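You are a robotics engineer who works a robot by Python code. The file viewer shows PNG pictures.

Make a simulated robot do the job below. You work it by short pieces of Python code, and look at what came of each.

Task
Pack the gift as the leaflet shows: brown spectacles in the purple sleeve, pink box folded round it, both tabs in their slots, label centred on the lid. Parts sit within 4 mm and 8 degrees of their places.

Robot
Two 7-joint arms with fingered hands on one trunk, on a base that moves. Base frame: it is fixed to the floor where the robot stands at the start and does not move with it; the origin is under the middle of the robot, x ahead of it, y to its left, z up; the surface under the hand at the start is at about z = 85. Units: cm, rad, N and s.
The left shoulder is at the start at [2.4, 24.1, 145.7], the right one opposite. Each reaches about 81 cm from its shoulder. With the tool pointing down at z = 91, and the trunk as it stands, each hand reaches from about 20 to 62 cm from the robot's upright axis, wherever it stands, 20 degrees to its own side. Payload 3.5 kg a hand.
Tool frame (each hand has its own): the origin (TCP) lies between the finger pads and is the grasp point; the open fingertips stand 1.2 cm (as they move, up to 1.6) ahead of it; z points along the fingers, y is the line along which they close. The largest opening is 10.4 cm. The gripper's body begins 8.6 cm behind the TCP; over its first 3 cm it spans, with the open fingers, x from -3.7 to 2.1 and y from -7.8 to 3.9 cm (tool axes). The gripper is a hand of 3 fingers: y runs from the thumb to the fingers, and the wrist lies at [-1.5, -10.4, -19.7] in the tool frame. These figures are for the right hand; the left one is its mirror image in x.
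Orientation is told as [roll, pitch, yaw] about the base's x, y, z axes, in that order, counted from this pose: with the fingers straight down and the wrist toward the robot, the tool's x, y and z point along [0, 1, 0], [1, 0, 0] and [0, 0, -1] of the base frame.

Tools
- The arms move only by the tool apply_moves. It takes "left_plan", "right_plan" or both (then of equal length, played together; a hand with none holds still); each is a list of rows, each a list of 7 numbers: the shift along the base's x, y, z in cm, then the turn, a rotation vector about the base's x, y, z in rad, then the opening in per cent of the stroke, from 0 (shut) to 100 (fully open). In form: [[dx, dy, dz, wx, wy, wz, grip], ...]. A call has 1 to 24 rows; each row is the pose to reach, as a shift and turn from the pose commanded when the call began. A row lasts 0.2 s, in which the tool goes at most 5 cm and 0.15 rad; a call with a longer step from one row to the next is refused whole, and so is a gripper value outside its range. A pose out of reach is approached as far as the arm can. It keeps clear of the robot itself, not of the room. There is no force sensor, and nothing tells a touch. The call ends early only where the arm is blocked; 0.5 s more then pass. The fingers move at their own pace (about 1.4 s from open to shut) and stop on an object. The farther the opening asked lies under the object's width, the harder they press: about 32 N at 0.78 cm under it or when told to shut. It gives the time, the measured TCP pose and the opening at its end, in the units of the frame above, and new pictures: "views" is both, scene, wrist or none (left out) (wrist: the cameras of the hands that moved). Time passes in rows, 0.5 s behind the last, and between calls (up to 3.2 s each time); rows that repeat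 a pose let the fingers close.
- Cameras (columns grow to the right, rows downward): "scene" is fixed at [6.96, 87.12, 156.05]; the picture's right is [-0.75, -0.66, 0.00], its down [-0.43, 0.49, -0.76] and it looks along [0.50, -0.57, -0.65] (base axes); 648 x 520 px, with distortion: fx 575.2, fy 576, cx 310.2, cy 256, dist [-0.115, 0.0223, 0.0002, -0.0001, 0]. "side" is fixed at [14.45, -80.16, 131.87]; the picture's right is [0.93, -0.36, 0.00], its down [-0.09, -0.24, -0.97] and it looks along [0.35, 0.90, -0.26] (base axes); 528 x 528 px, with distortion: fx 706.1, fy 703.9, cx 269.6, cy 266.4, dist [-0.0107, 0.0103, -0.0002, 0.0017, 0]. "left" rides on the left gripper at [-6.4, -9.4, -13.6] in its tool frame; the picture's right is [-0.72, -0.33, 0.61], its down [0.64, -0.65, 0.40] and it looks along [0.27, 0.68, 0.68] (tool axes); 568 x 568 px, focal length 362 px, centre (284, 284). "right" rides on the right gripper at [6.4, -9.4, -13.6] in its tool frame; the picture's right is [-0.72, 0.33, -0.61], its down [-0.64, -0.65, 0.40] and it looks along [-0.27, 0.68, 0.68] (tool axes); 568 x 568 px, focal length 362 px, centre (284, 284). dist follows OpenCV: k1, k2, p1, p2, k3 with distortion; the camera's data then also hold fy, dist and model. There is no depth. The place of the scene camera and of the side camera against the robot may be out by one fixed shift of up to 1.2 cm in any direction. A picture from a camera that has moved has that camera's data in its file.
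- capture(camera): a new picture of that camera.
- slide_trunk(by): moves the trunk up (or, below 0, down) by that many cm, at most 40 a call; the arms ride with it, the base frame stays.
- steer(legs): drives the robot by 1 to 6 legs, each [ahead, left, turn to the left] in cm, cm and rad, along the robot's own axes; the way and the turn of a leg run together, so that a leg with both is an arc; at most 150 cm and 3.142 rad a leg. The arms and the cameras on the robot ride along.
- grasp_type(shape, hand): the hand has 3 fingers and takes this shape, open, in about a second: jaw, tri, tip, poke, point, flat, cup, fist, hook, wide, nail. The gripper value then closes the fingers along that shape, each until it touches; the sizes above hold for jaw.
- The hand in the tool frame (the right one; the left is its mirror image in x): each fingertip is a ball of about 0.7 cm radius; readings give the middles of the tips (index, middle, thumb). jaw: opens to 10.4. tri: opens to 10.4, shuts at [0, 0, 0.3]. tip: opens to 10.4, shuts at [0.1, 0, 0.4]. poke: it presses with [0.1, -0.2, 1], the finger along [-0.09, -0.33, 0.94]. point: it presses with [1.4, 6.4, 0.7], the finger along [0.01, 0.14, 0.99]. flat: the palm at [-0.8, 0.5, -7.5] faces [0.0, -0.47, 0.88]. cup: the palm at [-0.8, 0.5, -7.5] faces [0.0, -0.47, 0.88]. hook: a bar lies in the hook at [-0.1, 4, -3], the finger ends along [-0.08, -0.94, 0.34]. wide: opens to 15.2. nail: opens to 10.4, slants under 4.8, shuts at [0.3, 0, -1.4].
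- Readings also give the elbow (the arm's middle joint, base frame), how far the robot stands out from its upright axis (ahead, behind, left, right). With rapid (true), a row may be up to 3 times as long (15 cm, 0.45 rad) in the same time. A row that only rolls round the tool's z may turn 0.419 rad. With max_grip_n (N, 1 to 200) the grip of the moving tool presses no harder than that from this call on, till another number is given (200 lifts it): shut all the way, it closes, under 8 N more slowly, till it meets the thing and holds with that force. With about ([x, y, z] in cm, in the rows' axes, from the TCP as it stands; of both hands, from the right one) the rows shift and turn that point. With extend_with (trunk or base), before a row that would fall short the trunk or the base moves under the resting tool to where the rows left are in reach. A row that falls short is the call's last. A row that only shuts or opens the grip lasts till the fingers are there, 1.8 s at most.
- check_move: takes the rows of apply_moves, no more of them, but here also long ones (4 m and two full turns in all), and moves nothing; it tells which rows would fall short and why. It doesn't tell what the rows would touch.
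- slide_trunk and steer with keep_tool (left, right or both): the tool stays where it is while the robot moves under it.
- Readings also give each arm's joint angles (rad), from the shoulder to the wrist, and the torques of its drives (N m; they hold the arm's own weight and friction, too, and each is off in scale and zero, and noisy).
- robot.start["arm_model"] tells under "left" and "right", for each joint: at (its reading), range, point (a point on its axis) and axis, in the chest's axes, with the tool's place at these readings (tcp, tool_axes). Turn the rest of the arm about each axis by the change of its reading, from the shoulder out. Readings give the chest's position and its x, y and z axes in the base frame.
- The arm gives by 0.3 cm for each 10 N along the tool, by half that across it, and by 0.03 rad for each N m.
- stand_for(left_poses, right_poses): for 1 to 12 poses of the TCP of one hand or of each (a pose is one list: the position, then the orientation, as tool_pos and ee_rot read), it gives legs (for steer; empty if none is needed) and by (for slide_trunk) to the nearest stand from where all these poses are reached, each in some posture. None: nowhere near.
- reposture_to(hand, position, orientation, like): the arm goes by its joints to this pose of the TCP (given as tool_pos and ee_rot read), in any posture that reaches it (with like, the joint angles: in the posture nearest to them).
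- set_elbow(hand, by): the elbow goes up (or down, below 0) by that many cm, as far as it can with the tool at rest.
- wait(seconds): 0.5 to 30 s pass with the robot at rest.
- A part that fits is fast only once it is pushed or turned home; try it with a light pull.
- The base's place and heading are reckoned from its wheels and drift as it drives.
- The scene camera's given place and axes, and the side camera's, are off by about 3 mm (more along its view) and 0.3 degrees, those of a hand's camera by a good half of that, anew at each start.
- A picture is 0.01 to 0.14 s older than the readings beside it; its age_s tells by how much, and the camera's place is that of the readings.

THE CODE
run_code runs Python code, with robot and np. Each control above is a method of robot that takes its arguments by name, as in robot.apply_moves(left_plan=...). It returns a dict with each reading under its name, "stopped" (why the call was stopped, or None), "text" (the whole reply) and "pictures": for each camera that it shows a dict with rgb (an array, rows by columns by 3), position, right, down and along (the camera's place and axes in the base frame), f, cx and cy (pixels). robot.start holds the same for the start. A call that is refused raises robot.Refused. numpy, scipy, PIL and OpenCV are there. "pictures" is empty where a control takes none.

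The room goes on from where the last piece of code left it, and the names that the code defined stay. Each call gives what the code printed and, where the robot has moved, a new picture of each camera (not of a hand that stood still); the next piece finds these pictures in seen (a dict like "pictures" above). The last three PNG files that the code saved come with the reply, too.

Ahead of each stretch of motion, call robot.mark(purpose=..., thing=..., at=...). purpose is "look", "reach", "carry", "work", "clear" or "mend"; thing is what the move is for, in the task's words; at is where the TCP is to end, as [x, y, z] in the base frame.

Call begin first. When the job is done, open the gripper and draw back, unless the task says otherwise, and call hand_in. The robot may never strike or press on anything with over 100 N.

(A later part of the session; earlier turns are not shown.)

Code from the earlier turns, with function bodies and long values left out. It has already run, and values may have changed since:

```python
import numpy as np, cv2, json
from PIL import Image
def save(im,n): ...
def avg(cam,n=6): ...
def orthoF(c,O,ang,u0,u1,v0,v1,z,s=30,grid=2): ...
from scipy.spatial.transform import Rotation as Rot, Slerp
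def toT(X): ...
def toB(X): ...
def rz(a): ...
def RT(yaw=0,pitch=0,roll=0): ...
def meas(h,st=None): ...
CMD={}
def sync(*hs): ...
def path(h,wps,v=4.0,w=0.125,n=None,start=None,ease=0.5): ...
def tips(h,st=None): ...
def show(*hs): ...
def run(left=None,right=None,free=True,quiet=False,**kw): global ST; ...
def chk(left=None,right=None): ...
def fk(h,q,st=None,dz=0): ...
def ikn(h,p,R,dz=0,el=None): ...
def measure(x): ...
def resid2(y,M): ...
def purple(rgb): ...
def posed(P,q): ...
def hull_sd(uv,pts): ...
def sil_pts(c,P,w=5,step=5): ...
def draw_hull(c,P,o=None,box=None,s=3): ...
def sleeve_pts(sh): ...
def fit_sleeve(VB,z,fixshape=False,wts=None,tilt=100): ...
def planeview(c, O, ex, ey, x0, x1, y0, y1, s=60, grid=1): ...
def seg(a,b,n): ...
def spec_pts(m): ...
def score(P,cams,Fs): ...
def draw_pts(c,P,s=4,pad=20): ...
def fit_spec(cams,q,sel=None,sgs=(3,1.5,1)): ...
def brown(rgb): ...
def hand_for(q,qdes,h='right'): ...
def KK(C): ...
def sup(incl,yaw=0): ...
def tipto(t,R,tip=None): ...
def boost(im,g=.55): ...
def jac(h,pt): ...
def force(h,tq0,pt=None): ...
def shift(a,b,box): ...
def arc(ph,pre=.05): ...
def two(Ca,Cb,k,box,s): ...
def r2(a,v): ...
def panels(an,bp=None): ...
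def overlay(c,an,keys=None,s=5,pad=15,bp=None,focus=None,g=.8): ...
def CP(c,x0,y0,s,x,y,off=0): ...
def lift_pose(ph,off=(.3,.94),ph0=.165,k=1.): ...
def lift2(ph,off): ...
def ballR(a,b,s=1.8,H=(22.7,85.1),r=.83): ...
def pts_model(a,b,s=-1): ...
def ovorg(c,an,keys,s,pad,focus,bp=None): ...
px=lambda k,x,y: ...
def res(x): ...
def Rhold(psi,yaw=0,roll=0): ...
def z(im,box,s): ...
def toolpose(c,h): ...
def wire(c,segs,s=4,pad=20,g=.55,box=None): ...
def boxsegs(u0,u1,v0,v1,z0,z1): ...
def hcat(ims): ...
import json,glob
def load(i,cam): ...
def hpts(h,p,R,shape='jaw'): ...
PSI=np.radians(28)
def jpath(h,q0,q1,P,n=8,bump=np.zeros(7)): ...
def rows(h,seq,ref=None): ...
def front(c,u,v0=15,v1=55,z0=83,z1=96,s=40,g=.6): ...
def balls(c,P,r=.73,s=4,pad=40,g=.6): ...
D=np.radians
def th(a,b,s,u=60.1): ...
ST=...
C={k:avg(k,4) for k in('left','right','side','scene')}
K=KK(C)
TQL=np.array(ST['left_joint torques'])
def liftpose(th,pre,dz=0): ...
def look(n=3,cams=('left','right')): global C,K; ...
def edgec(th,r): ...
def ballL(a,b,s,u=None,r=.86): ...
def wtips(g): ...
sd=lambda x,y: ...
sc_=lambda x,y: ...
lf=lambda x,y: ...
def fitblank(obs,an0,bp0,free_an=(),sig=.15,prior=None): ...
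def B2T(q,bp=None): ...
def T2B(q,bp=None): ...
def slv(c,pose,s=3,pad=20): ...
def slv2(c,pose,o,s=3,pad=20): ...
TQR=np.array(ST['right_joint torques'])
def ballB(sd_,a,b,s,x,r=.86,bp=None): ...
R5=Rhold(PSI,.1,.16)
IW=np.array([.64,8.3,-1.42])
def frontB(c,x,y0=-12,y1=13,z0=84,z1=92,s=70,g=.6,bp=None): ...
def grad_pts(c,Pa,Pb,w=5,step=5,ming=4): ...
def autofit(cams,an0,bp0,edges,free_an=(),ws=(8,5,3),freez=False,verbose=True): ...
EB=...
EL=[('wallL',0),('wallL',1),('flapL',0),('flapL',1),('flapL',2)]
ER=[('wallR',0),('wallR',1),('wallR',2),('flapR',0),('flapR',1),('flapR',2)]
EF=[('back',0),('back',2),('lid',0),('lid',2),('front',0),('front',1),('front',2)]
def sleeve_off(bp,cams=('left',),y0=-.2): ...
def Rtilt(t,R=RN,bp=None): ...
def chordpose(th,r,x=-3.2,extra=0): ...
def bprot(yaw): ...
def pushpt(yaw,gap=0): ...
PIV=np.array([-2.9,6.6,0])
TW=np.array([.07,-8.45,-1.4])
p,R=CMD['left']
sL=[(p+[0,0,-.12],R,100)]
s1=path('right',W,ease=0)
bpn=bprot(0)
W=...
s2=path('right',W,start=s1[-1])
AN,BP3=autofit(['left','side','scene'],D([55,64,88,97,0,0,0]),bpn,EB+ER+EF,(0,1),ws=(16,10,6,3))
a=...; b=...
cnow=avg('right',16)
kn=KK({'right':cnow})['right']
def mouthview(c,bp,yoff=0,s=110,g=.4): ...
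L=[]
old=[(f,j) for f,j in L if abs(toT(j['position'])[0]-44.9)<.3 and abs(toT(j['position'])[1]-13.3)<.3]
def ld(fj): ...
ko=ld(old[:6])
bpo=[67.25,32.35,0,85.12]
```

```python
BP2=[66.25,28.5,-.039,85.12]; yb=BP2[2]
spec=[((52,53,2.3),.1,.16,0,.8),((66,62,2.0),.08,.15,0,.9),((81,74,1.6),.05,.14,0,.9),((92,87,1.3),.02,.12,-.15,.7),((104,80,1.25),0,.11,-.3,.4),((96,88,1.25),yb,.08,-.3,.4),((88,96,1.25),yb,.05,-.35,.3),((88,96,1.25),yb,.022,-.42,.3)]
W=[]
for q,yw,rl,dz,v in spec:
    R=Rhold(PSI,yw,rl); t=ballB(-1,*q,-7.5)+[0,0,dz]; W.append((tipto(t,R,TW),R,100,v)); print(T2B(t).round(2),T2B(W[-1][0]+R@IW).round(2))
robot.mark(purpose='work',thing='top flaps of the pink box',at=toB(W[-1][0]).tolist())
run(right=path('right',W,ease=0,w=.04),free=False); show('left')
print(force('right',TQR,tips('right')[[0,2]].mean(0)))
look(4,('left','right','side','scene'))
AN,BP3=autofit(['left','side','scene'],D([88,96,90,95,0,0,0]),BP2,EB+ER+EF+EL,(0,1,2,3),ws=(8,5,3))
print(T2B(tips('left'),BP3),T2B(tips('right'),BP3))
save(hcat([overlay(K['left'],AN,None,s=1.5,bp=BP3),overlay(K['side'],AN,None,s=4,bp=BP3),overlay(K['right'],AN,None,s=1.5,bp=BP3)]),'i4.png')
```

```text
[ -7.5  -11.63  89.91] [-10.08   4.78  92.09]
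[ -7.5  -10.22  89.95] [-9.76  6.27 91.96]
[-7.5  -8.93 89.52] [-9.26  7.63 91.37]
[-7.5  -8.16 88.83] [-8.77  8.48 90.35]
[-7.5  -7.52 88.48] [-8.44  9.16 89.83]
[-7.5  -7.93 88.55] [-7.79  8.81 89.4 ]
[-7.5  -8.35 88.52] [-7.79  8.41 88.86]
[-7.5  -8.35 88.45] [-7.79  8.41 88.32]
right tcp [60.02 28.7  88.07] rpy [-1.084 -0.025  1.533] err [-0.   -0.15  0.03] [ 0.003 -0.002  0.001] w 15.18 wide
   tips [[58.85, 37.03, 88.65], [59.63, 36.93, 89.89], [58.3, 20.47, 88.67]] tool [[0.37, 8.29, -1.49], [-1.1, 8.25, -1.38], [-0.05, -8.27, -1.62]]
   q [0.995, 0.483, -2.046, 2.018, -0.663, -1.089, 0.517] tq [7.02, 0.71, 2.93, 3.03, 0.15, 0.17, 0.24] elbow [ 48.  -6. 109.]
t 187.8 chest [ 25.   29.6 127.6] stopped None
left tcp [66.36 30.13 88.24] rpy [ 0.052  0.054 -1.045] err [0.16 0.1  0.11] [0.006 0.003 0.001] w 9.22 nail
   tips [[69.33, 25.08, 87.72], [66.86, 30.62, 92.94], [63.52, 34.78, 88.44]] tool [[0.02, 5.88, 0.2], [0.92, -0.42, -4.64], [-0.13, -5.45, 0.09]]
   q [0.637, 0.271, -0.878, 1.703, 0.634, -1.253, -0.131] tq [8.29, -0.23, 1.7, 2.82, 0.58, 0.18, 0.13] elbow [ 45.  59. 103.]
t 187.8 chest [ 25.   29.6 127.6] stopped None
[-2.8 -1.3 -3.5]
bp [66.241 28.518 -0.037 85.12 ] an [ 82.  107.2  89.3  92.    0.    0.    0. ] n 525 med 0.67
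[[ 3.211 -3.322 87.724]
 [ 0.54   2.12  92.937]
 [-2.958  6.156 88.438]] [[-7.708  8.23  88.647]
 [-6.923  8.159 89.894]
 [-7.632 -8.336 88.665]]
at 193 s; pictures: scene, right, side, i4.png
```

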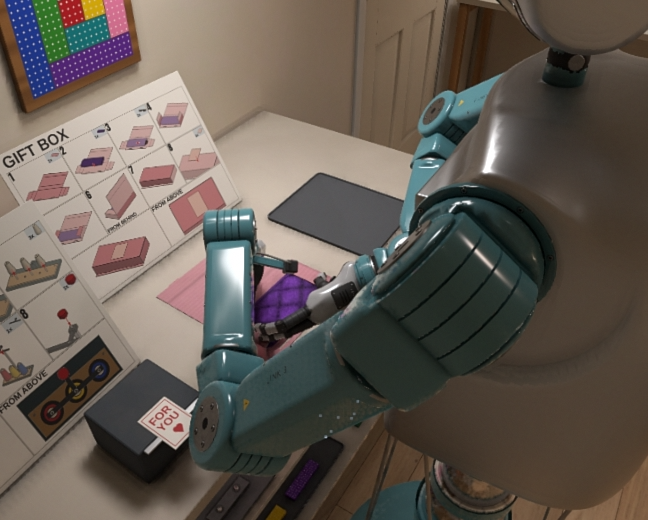

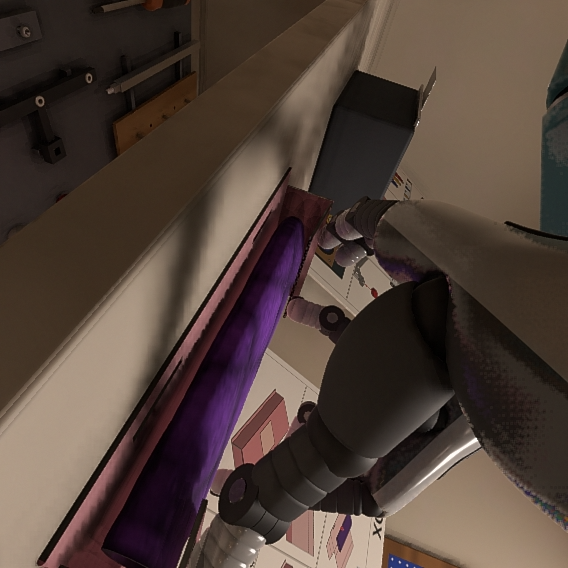

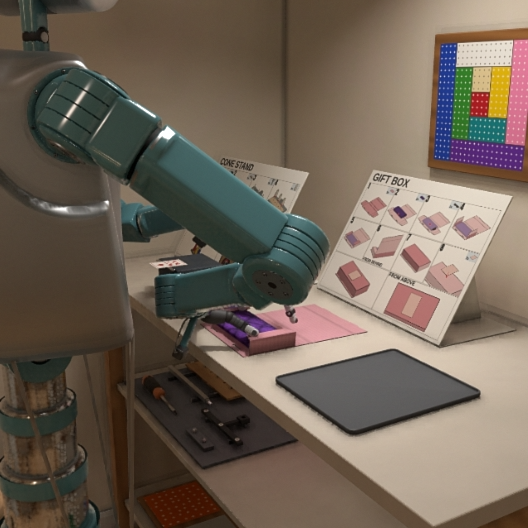

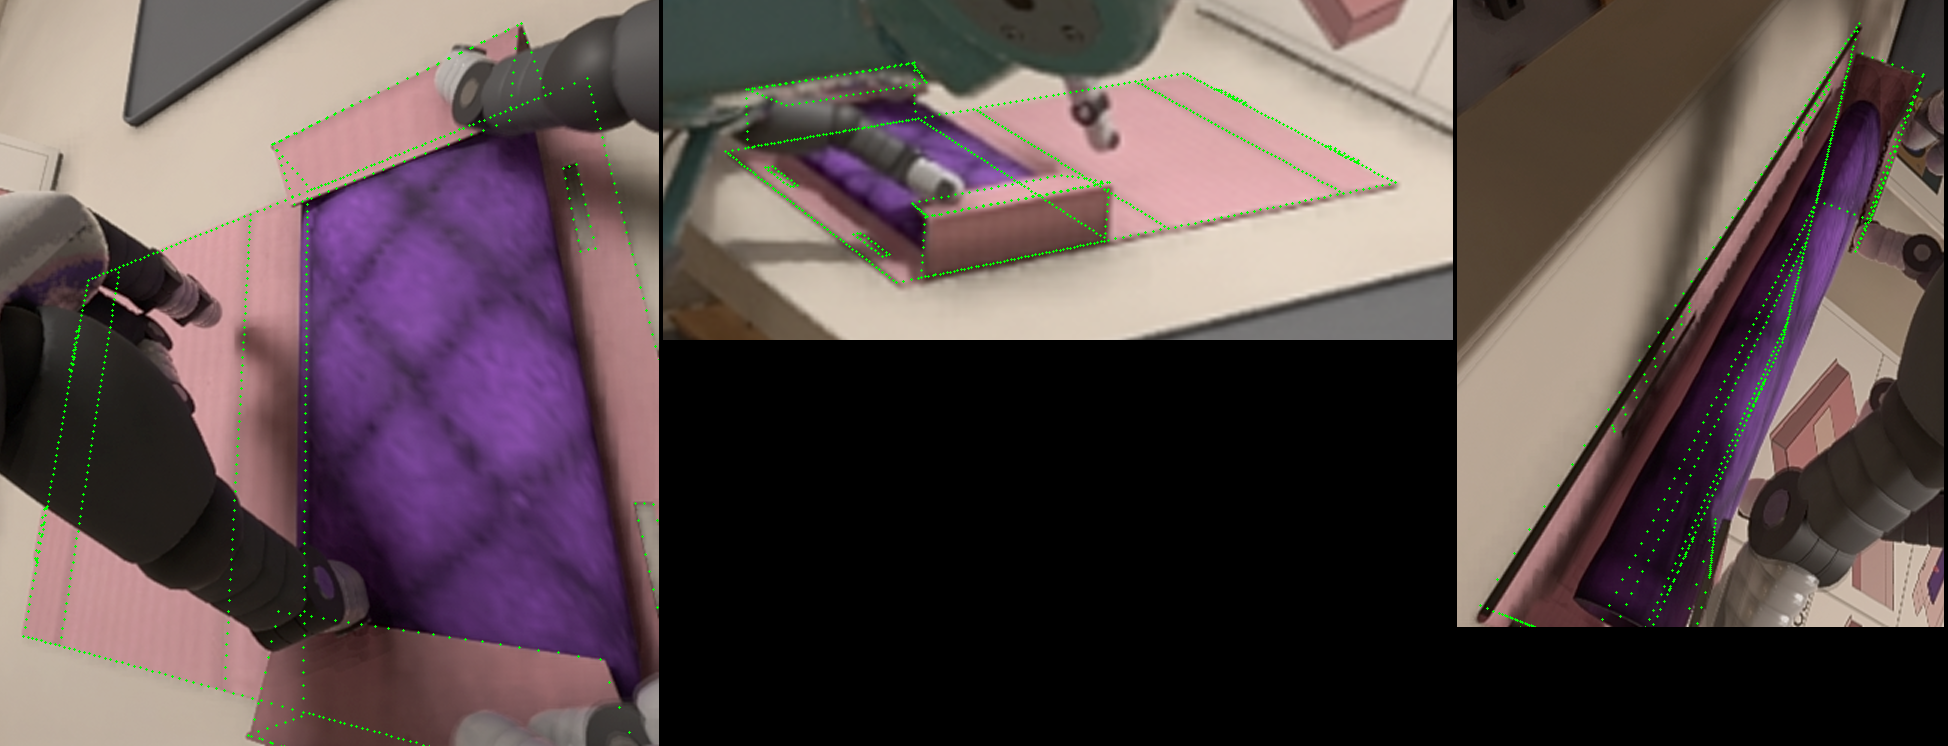

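```python
BP2=[66.245,28.51,-.038,85.12]; yb=BP2[2]; ex=rz(yb)[:,0]; ey=rz(yb)[:,1]
p,R=CMD['right']; sR=path('right',[(p+[0,0,-.4],R,100,.2)],n=3)
p,R=CMD['left']; RK=RT(yb,0.0); pl=B2T([12.5,1.5,89.5])
sL=[(p,R,100)]+path('left',[(p+[.4,-.3,2.2],R,100,1.5),(B2T([6,1.5,91.5]),RT(D(-32)),100),(pl,RK,100)])
robot.mark(purpose='reach',thing='front panel and lid of the pink box',at=toB(pl).tolist())
run(left=sL,right=sR,free=('left',))
if not ST['stopped']:
    ST=robot.grasp_type(shape='hook',hand='left'); sync('left'); show('left')
print(force('right',TQR,tips('right')[[0,2]].mean(0)))
look(4,('left','right','side','scene'))
save(hcat([z(C['side']['rgb'],(190,220,420,380),5),z(C['scene']['rgb'],(130,170,370,390),3.6)]),'k1.png')
```

```text
left tcp [78.83 29.56 89.41] rpy [ 0.003  0.005 -0.036] err [ 0.04  0.03 -0.09] [0.003 0.005 0.002] w 10.23 nail
   tips [[84.71, 29.37, 89.18], [78.47, 30.48, 94.05], [72.9, 29.65, 89.23]] tool [[0.02, 5.88, 0.2], [0.92, -0.42, -4.64], [-0.13, -5.93, 0.21]]
   q [0.792, -0.03, -0.82, 1.244, 0.045, -1.306, 0.784] tq [13.23, -2.74, 1.72, 4.35, -0.53, 0.77, 0.05] elbow [ 48.  50. 106.]
right tcp [60.08 28.94 88.13] rpy [-1.086 -0.041  1.532] err [0.05 0.08 0.49] [ 0.019 -0.005  0.   ] w 15.13 wide
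   tips [[58.88, 37.27, 88.55], [59.69, 37.13, 90.08], [58.24, 20.5, 88.59]] tool [[0.64, 8.29, -1.38], [-1.1, 8.25, -1.38], [-0.01, -8.48, -1.71]]
   q [0.986, 0.485, -2.042, 2.011, -0.684, -1.08, 0.536] tq [3.6, 1.58, -0.38, 0.34, 2.02, 0.4, 0.14] elbow [ 48.  -6. 110.]
t 196.5 chest [ 25.   29.5 127.6] stopped None
left tcp [78.74 29.64 89.4 ] rpy [ 0.003  0.003 -0.038] err [0. 0. 0.] [0. 0. 0.] w 4.0 hook
   tips [[82.14, 28.76, 90.86], [82.73, 30.63, 90.23], [83.45, 24.52, 93.59]] tool [[-0.74, 3.42, -1.47], [1.15, 3.94, -0.84], [-4.92, 4.89, -4.22]]
   q [0.791, -0.028, -0.82, 1.25, 0.045, -1.306, 0.782] tq [13.71, -2.61, 1.92, 4.3, -0.46, 0.73, 0.06] elbow [ 48.  50. 106.]
t 198.1 chest [ 24.9  29.5 127.6] stopped None
[ -4.2  -3.2 -12.2]
at 198 s; pictures: scene, left, side
```

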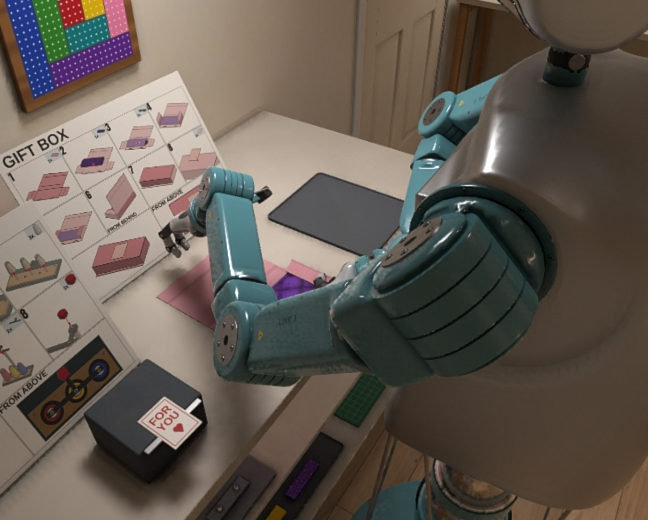

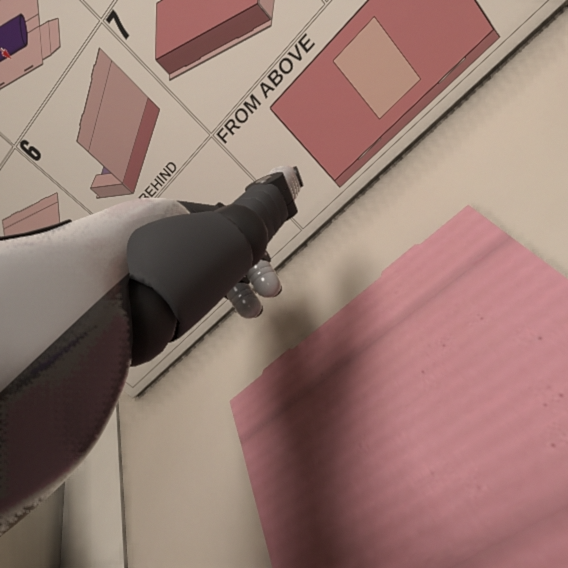

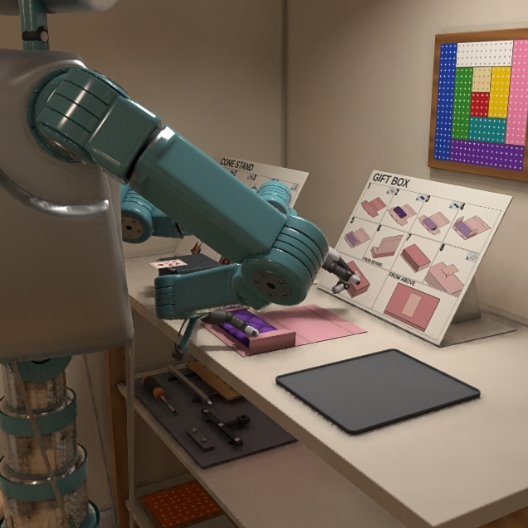

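```python
look(8,('left','side','scene'))
p,R=meas('left'); ims=[]
for k,xx in(('side',-.74),('scene',1.15)):
    c=dict(K[k]); c['rgb']=boost(c['rgb'],.6); ims.append(planeview(c,p+R[:,0]*xx,R[:,1],-R[:,2],-4,11,-5,10,s=50))
ims.append(balls(K['left'],tips('left')[:2],r=.7,s=5,pad=40))
save(hcat(ims),'k2.png')
c=dict(K['left']); c['rgb']=boost(c['rgb'],.7)
save(orthoF(c,BP2[:2],BP2[2],8,26,-14,14,85.12,s=50,grid=1),'k3.png')
an_,bp_=autofit(['left'],D([82,105,89,92,0,0,0]),BP2,EF,(),ws=(6,4,3))
```

```text
bp [66.443 28.629 -0.042 85.12 ] an [ 82. 105.  89.  92.   0.   0.   0.] n 123 med 0.45
at 198 s; pictures: k3.png
```

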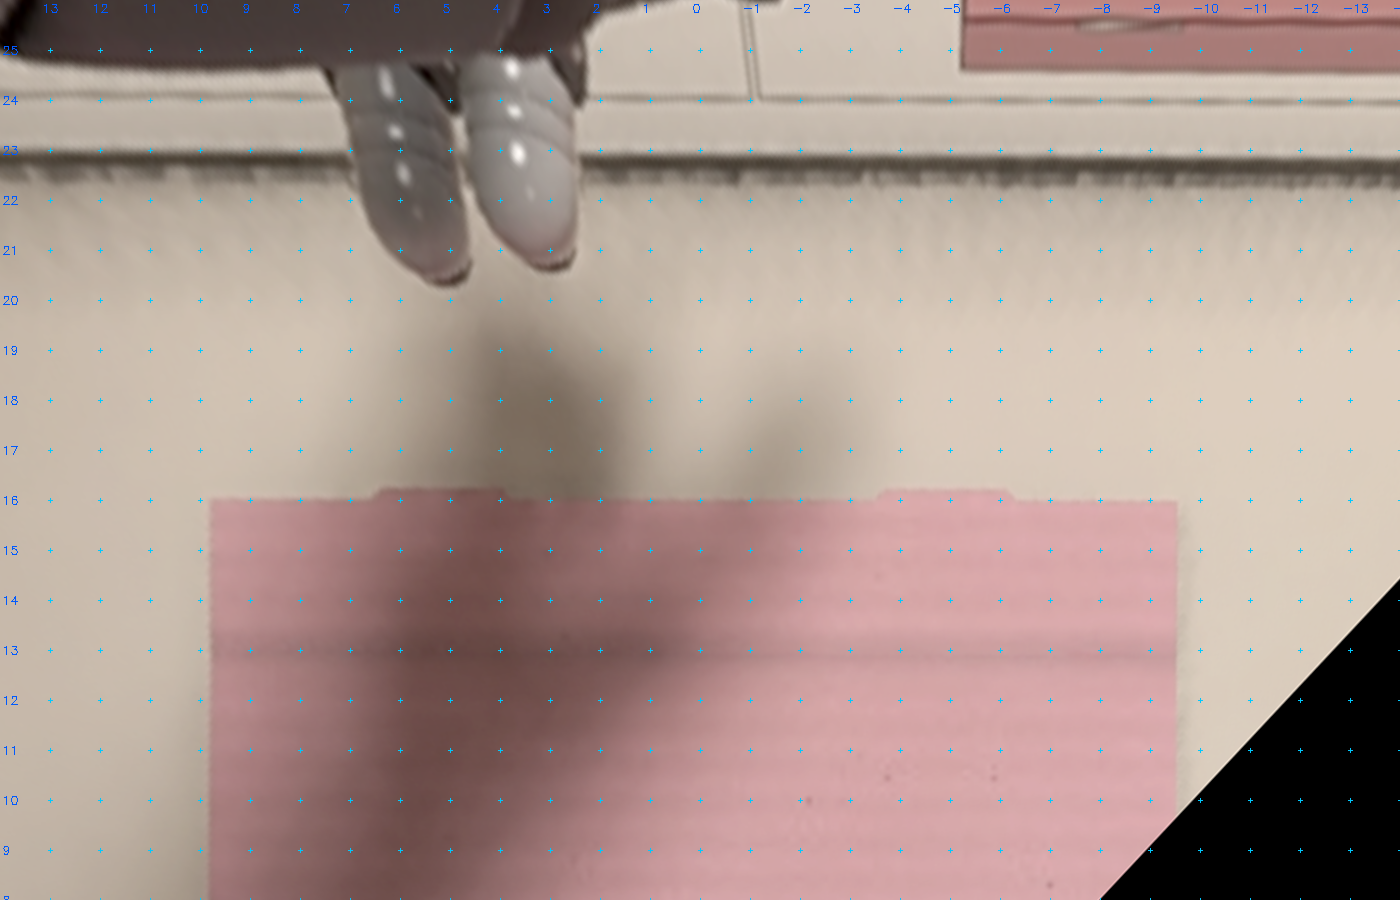

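View /workdir/runs/start0/k2.png

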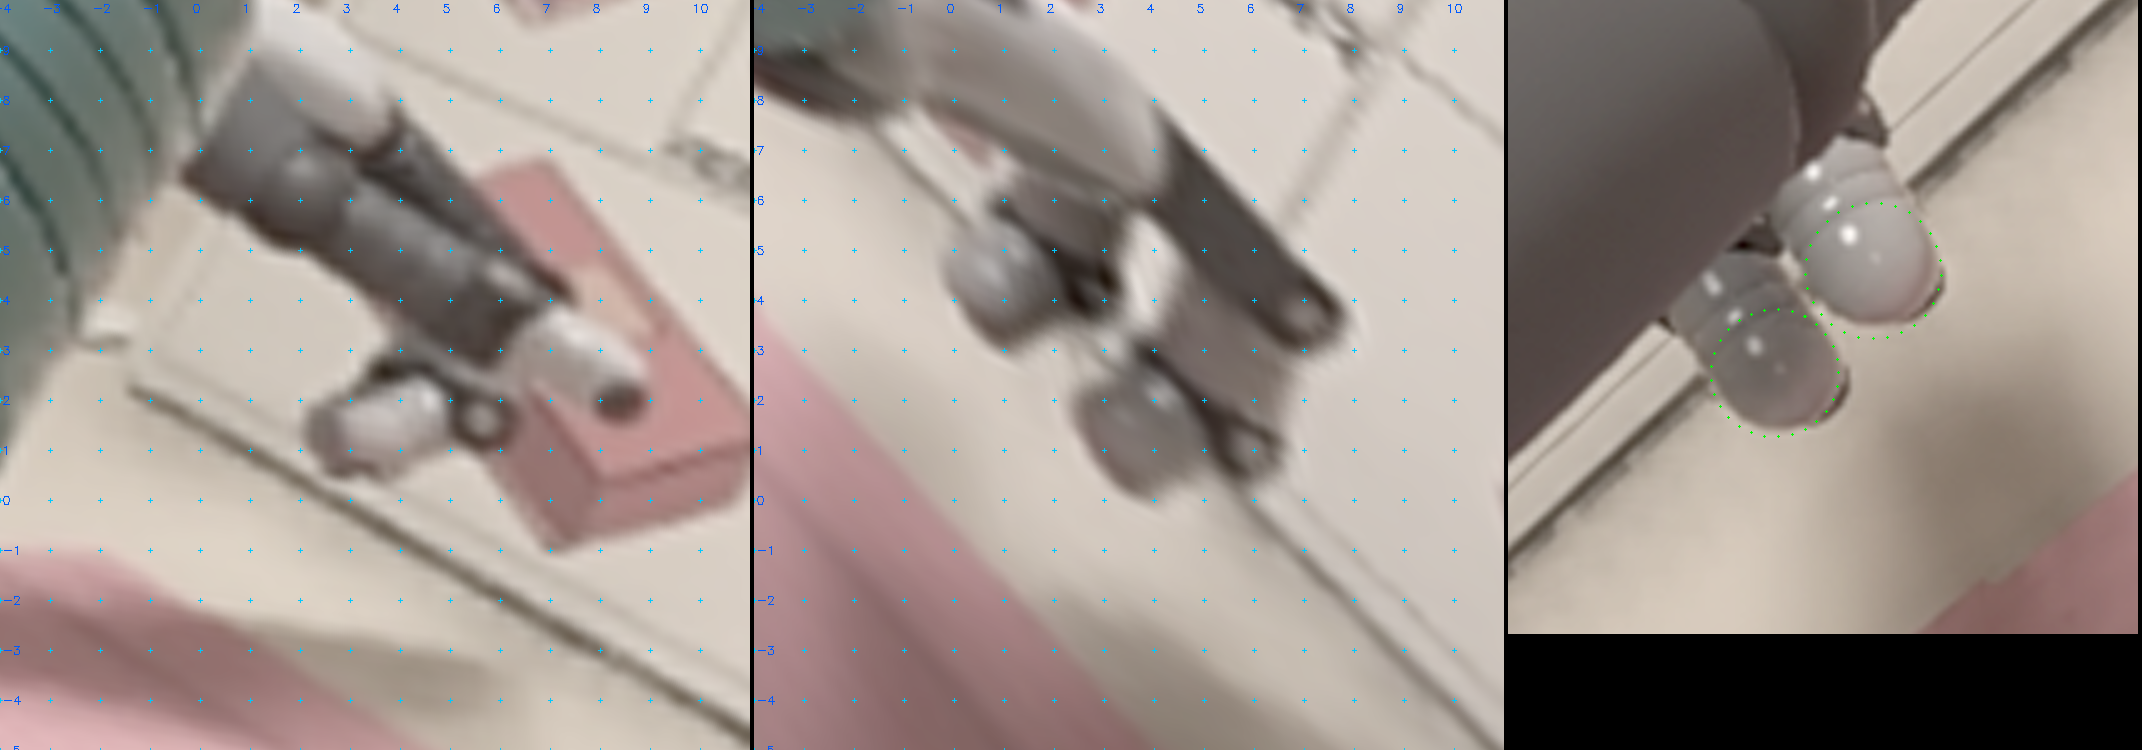

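```python
TM=np.array([1.15,3.94,-.84]); NM=TM+[0,-.48,.68]; TQL=np.array(ST['left_joint torques'])
XF=12.95; YM=1.6
def RKp(phi): return Rot.from_rotvec(-ey*phi).as_matrix()@RK     # top of the hand toward the robot
def flift(th,pre,dz=0):
    R=RKp(np.clip((th-.15)*.7,0,.42)); r=3.0-pre; q=B2T([XF+r*np.cos(th)-dz*np.sin(th),YM,85.03+r*np.sin(th)+dz*np.cos(th)]); return tipto(q,R,NM),R
print(RKp(.3)[:,2])
W=[(*flift(0,-.55,1.0),100,1.6),(*flift(0,-.42,.2),100,.5),(*flift(0,-.4,-.14),100,.3),(*flift(0,.2,-.14),100,.3),(*flift(0,.72,-.12),100,.3),(*flift(.15,.76,-.02),100,.3),(*flift(.36,.76,.08),100,.35)]
robot.mark(purpose='work',thing='front panel and lid of the pink box',at=toB(W[-1][0]).tolist())
run(left=path('left',W,ease=0),free=False); show('right')
print(force('left',TQL,tips('left')[1]),T2B(tips('left')))
look(4,('left','side','scene'))
save(hcat([z(C['side']['rgb'],(280,270,390,350),8),z(C['left']['rgb'],(190,200,400,410),3.3),z(C['scene']['rgb'],(140,230,230,320),7)]),'k4.png')
```

```text
[ 0.295 -0.011 -0.955]
left tcp [78.22 28.61 85.51] rpy [ 0.002 -0.152 -0.04 ] err [0.35 0.09 0.28] [ 0.002 -0.005 -0.002] w 4.0 hook
   tips [[81.14, 27.71, 87.54], [82.16, 29.47, 87.1], [82.22, 23.52, 90.41]] tool [[-0.78, 3.22, -1.56], [1.02, 4.09, -0.98], [-4.92, 4.89, -4.22]]
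   q [0.784, 0.051, -1.086, 1.244, -0.051, -1.138, 1.082] tq [7.98, -3.68, 0.66, 3.62, 1.18, -0.63, 0.05] elbow [ 48.  53. 105.]
t 201.1 chest [ 25.   29.5 127.7] stopped None
right tcp [59.83 28.93 88.16] rpy [-1.084 -0.045  1.535] err [-0.2   0.08  0.52] [ 0.023 -0.003  0.003] w 15.21 wide
   tips [[58.5, 37.32, 88.72], [59.41, 37.12, 90.15], [58.05, 20.51, 88.73]] tool [[0.6, 8.35, -1.52], [-1.1, 8.25, -1.38], [-0.15, -8.45, -1.75]]
   q [0.983, 0.485, -2.044, 2.014, -0.686, -1.082, 0.538] tq [5.21, 3.21, 1.05, -0.87, 1.67, -0.43, -0.11] elbow [ 48.  -6. 109.]
t 201.1 chest [ 25.   29.5 127.7] stopped None
[-12.1   1.8  -1.1] [[14.912 -0.232 87.538]
 [15.863  1.567 87.1  ]
 [16.153 -4.38  90.412]]
at 201 s; pictures: scene, left, side
```

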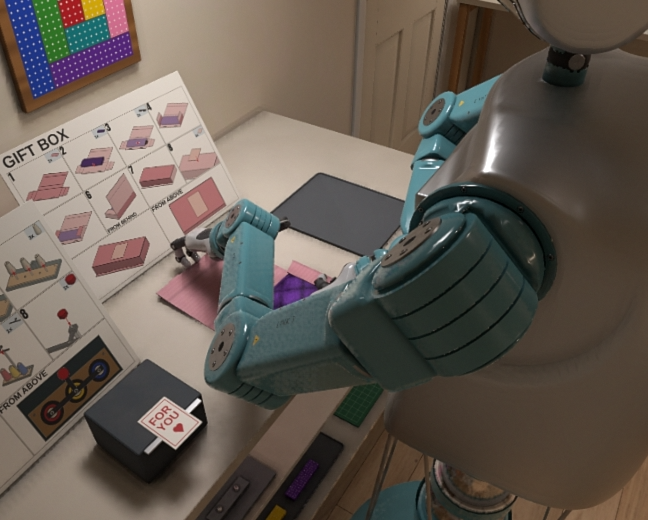

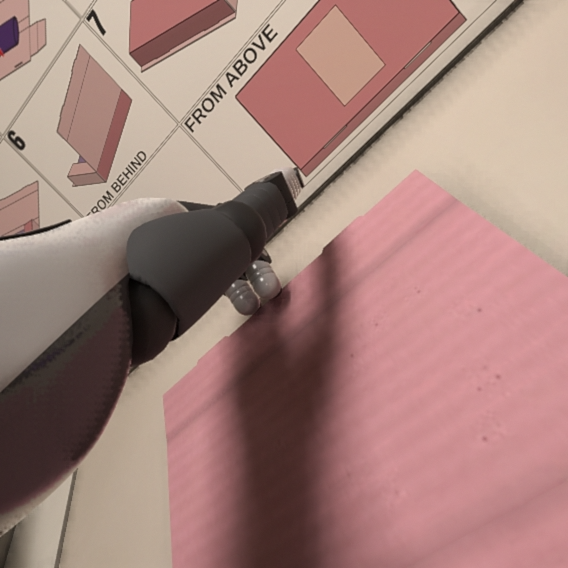

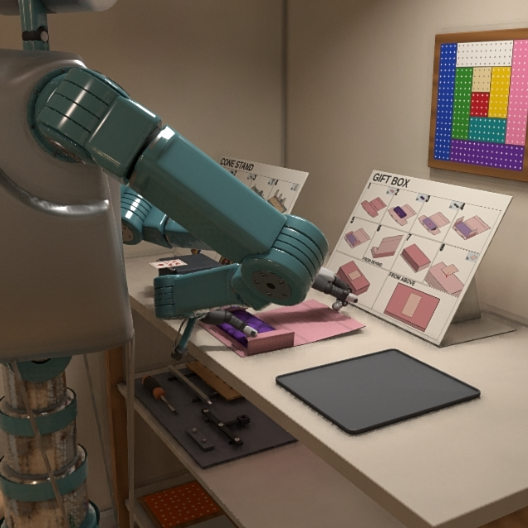

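View /workdir/runs/start0/k4.png

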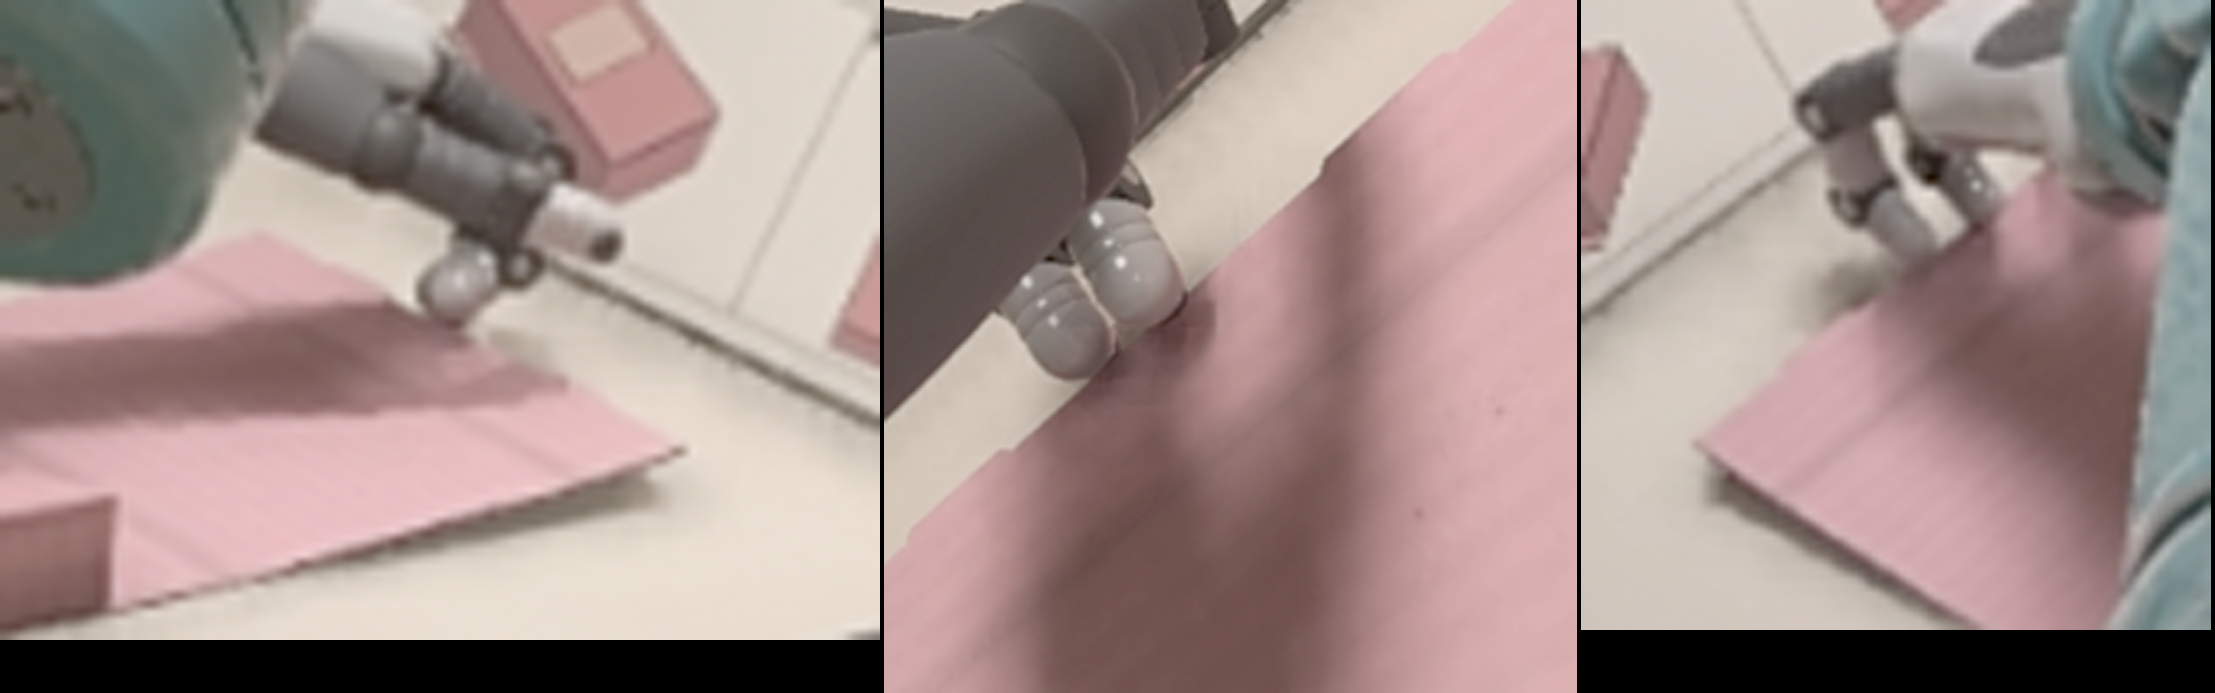

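```python
AN,BP3=autofit(['side','scene'],D([82,105,89,92,2,2,12]),BP2,EB+EF+ER,(0,1,4,5,6),ws=(10,6,4))
print(T2B(panels(AN,BP3)['front']).round(2))
save(hcat([overlay(K['side'],AN,None,s=7,bp=BP3),overlay(K['scene'],AN,None,s=4,bp=BP3)]),'k5.png')
```

```text
bp [65.847 28.333 -0.024 85.12 ] an [ 86.4 101.8  89.   92.   -0.2   5.    6.4] n 241 med 0.48
[[12.53 -9.62 85.92]
 [15.48 -9.58 86.5 ]
 [15.22  9.62 86.5 ]
 [12.27  9.58 85.92]]
at 201 s; pictures: none, as the robot has not moved
```

```python
def npose(x,zz,phi,pt=NM,y=None):
    R=RKp(phi); return tipto(B2T([x,YM if y is None else y,zz]),R,pt),R
W=[(*npose(14.88,86.5,.24),100,.35),(*npose(14.5,86.8,.34),100,.3),(*npose(14.1,86.9,.42),100,.3)]
robot.mark(purpose='work',thing='front panel and lid of the pink box',at=toB(W[-1][0]).tolist())
run(left=path('left',W,ease=0,w=.06),free=False)
print(force('left',TQL,tips('left')[1]),T2B(tips('left')))
look(4,('left','side','scene'))
AN,BP3=autofit(['side','scene'],D([84,103,89,92,0,2,44]),BP3,EB+EF+ER,(0,1,4,5,6),ws=(12,8,4))
save(hcat([z(C['side']['rgb'],(280,270,390,350),8),z(C['left']['rgb'],(190,200,400,410),3.3),z(C['scene']['rgb'],(140,230,230,320),7)]),'k6.png')
```

```text
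left tcp [77.18 28.47 85.31] rpy [-0.004 -0.422 -0.033] err [-0.08 -0.08 -0.03] [-0.004 -0.002  0.003] w 3.95 hook
   tips [[79.45, 27.62, 88.05], [80.03, 29.33, 87.81], [79.74, 23.48, 91.18]] tool [[-0.78, 3.22, -1.56], [0.95, 3.6, -1.13], [-4.92, 4.89, -4.22]]
   q [0.674, 0.106, -1.182, 1.335, -0.44, -1.066, 1.351] tq [11.19, -2.31, 2.61, 4.08, -0.99, 0.36, 0.06] elbow [ 45.  54. 103.]
t 202.6 chest [ 24.8  29.5 127.7] stopped None
[-5.3  2.7  2. ] [[13.23  -0.391 88.055]
 [13.747  1.34  87.812]
 [13.678 -4.518 91.181]]
bp [65.654 28.454 -0.023 85.12 ] an [ 80.9 122.1  89.   92.   -2.9   3.5  12.2] n 222 med 0.5
at 203 s; pictures: scene, left, side
```

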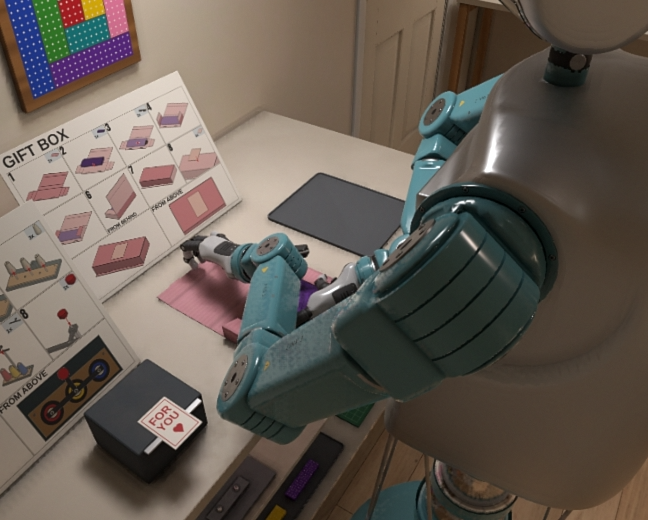

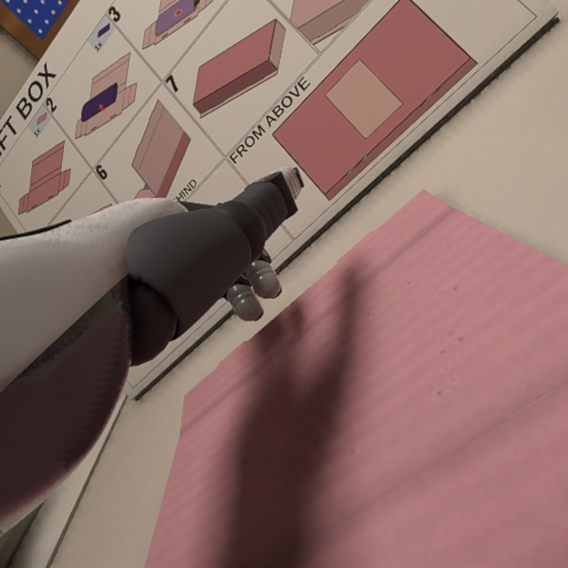

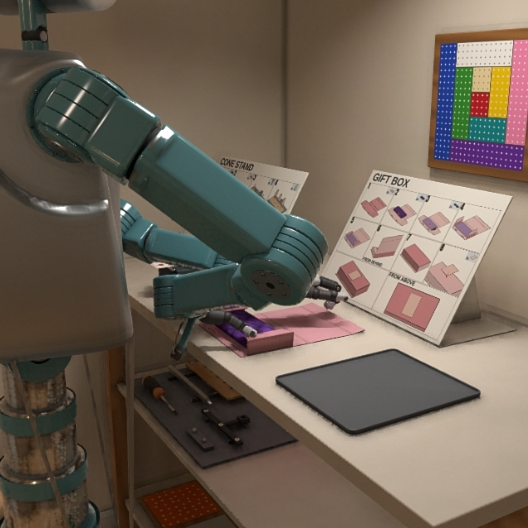

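```python
look(8,('left','right','side','scene'))
AN,BP3=autofit(['side','scene'],D([84,103,89,92,0,0,12]),BP3,EB+EF+ER[:3],(0,6),ws=(6,4,3)); print(T2B(panels(AN,BP3)['front']).round(2))
an_,bp_=autofit(['left'],AN,BP3,EF+[('back',1)],(6,),ws=(8,6,4)); print(T2B(panels(an_,bp_)['front']).round(2))
save(np.vstack([hcat([z(C['side']['rgb'],(190,290,380,365),9)]),np.pad(frontB(K['right'],-9.2,-11,13,z1=91,bp=BP3),((0,0),(0,34),(0,0)))]),'k7.png')
c=dict(K['side']); c['rgb']=boost(c['rgb'],.7)
save(planeview(c,B2T([0,-9.6,0],BP3),rz(BP3[2])[:,0],(0,0,1),6,19,83.5,88,s=110,grid=.5),'k8.png')
```

```text
bp [65.702 28.51  -0.027 85.119] an [ 80.3 103.   89.   92.    0.    0.   10.4] n 200 med 0.87
[[12.39 -9.48 85.12]
 [15.34 -9.45 85.66]
 [15.13  9.75 85.66]
 [12.18  9.72 85.12]]
bp [65.835 28.478 -0.031 85.12 ] an [ 80.3 103.   89.   92.    0.    0.   13.3] n 140 med 0.56
[[12.49 -9.55 85.12]
 [15.41 -9.53 85.81]
 [15.27  9.67 85.81]
 [12.35  9.65 85.12]]
at 203 s; pictures: k7.png, k8.png
```

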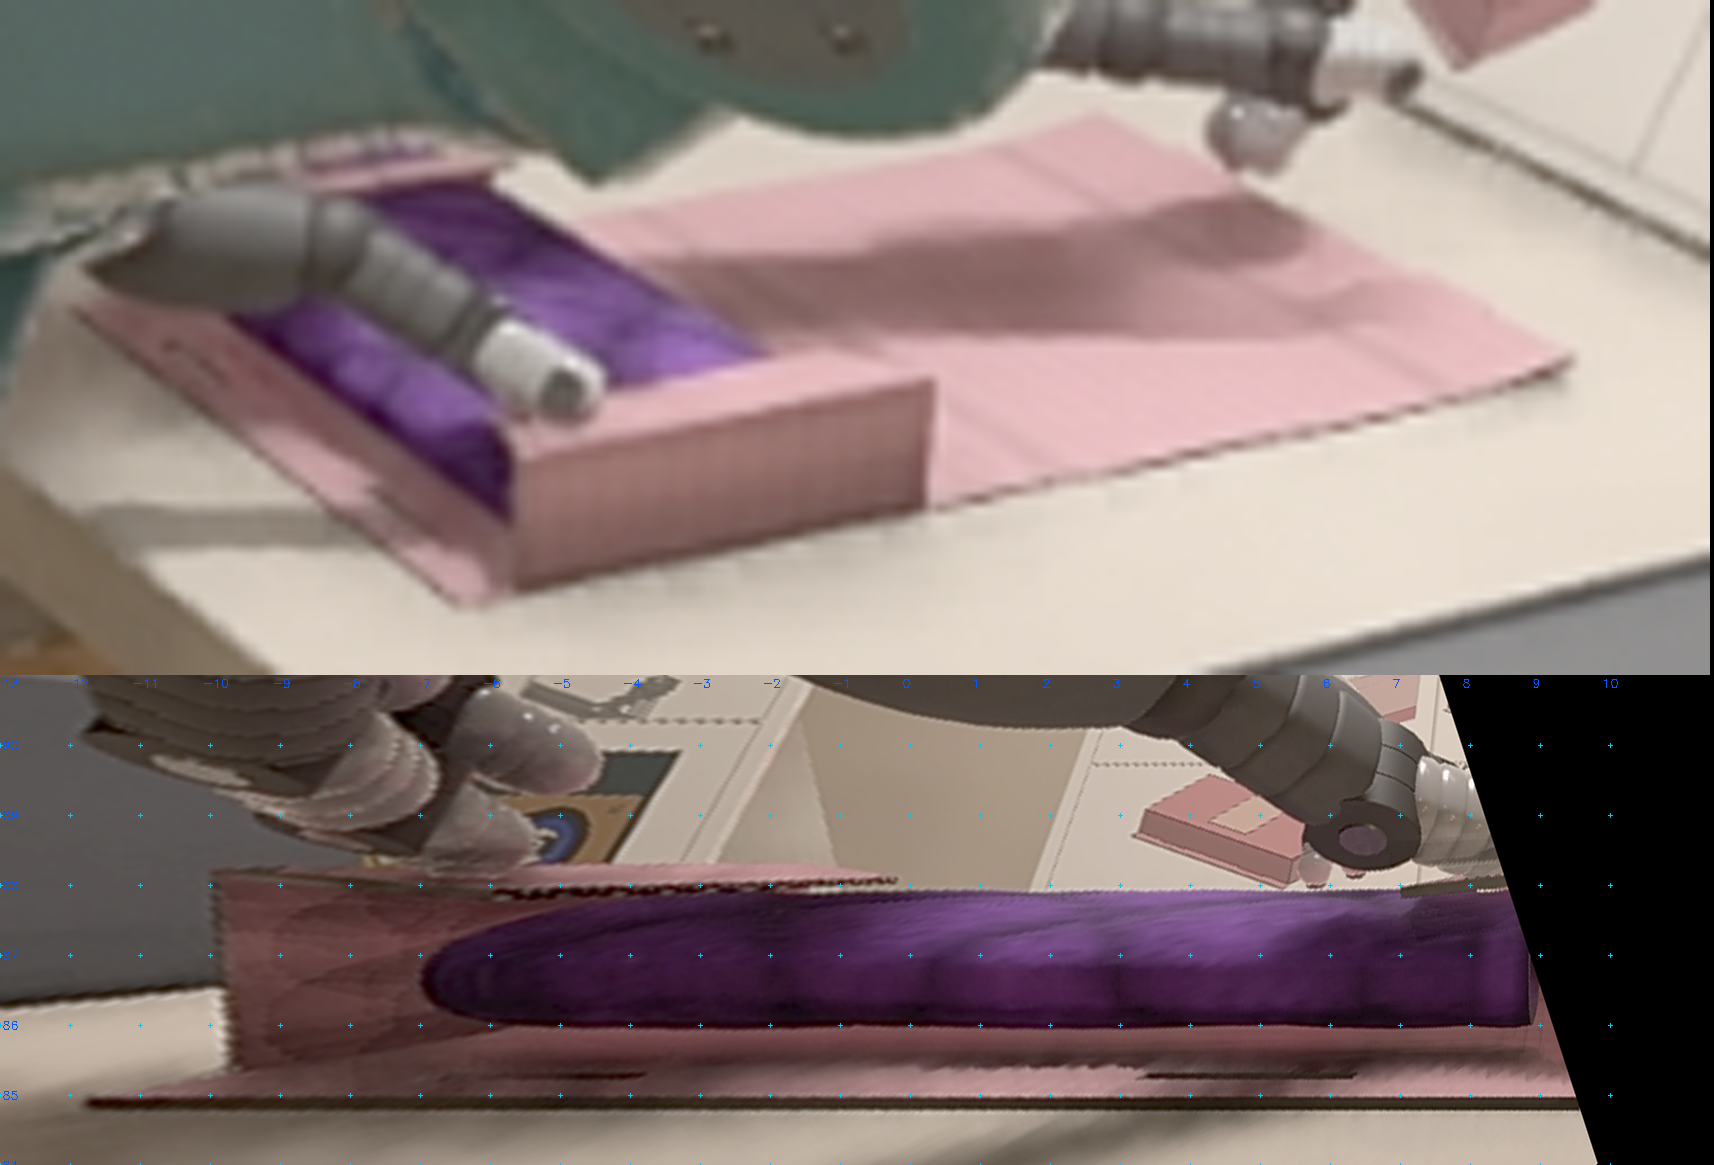

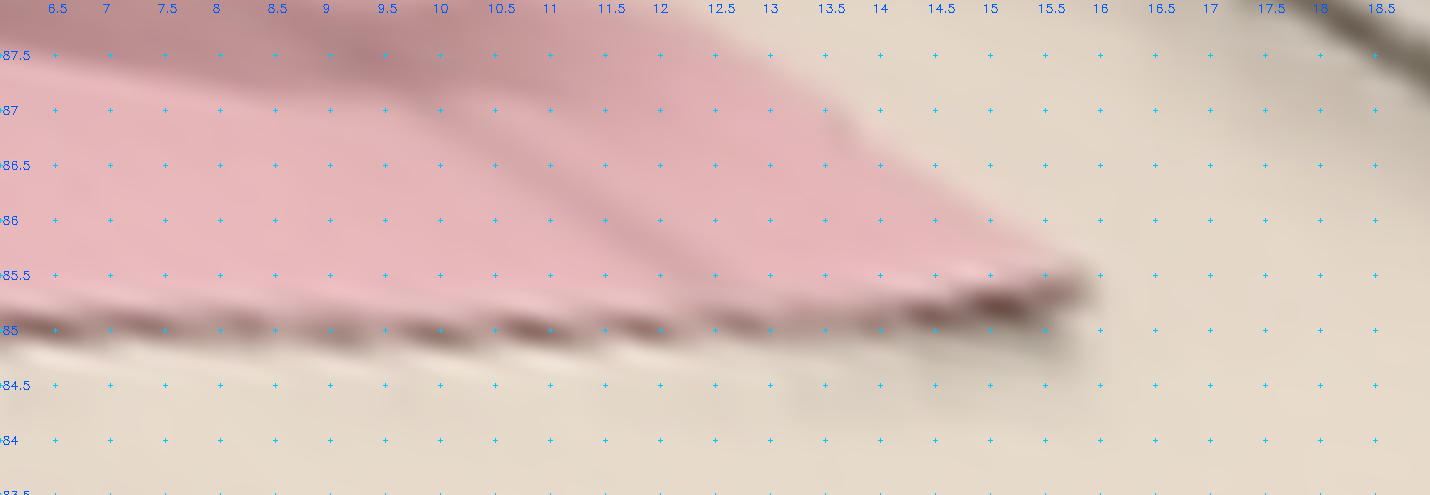

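```python
BP2=[65.78,28.5,-.029,85.12]; yb=BP2[2]; ex=rz(yb)[:,0]; ey=rz(yb)[:,1]
sync('left'); TM=np.array([1.05,3.8,-.95]); RY=RT(yb+.22)
def bpose(x,y,zz,R=None): 
    R=RY if R is None else R; return tipto(B2T([x,y,zz]),R,TM),R
def epose(ps,r,y=5.0): return bpose(r*np.cos(D(ps))+.68,y,85.12+r*np.sin(D(ps))+.22)
Rm=Slerp([0,1],Rot.from_matrix([CMD['left'][1],RY]))(.7).as_matrix()
W=[(*bpose(16.9,4.0,87.5,Rm),100,1.5),(*bpose(17.25,5,86.3),100,1.0),(*bpose(17.15,5,85.63),100,.5),(*bpose(16.4,5,85.62),100,.35),(*epose(5,15.7),100,.6),(*epose(12,15.66),100,1.2),(*epose(22,15.55),100,1.8),(*epose(35,15.33),100,2.0)]
sL=path('left',W,ease=0); print(len(sL)); chk(left=sL+[(*epose(50,15),100),(*bpose(1,3,96,RT(-.1)),100),(*bpose(-3.5,2,92.5,RT(-.4)),100)])
robot.mark(purpose='work',thing='back wall and lid of the pink box',at=toB(sL[-1][0]).tolist())
run(left=sL,free=False)
print(force('left',TQL,tips('left')[1]),T2B(tips('left')))
look(4,('left','side','scene'))
save(hcat([z(C['side']['rgb'],(230,220,390,350),5),z(C['left']['rgb'],(150,170,420,440),2.4),z(C['scene']['rgb'],(140,190,300,350),4)]),'l1.png')
```

```text
14
every row is in reach
left fingertips at the last pose, as now bent (base frame): [[56.2, 37.9, 93.1], [57.0, 39.5, 92.6], [56.8, 33.5, 95.7]]
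left tcp [75.64 31.29 93.19] rpy [ 0.    -0.003  0.19 ] err [ 0.01 -0.07  0.01] [ 0.001 -0.003 -0.001] w 3.96 hook
   tips [[78.94, 31.13, 94.76], [79.02, 33.07, 94.31], [81.35, 27.38, 97.42]] tool [[-0.78, 3.22, -1.56], [1.11, 3.66, -1.11], [-4.92, 4.89, -4.22]]
   q [0.831, 0.051, -0.939, 1.48, 0.052, -1.6, 1.082] tq [10.43, -2.73, 1.62, 3.61, 0.8, -0.44, -0.02] elbow [ 49.  53. 107.]
t 206.1 chest [ 24.9  29.5 127.7] stopped None
[-6.8  1.  -2. ] [[13.078  3.01  94.76 ]
 [13.098  4.951 94.311]
 [15.6   -0.67  97.425]]
at 206 s; pictures: scene, left, side
```

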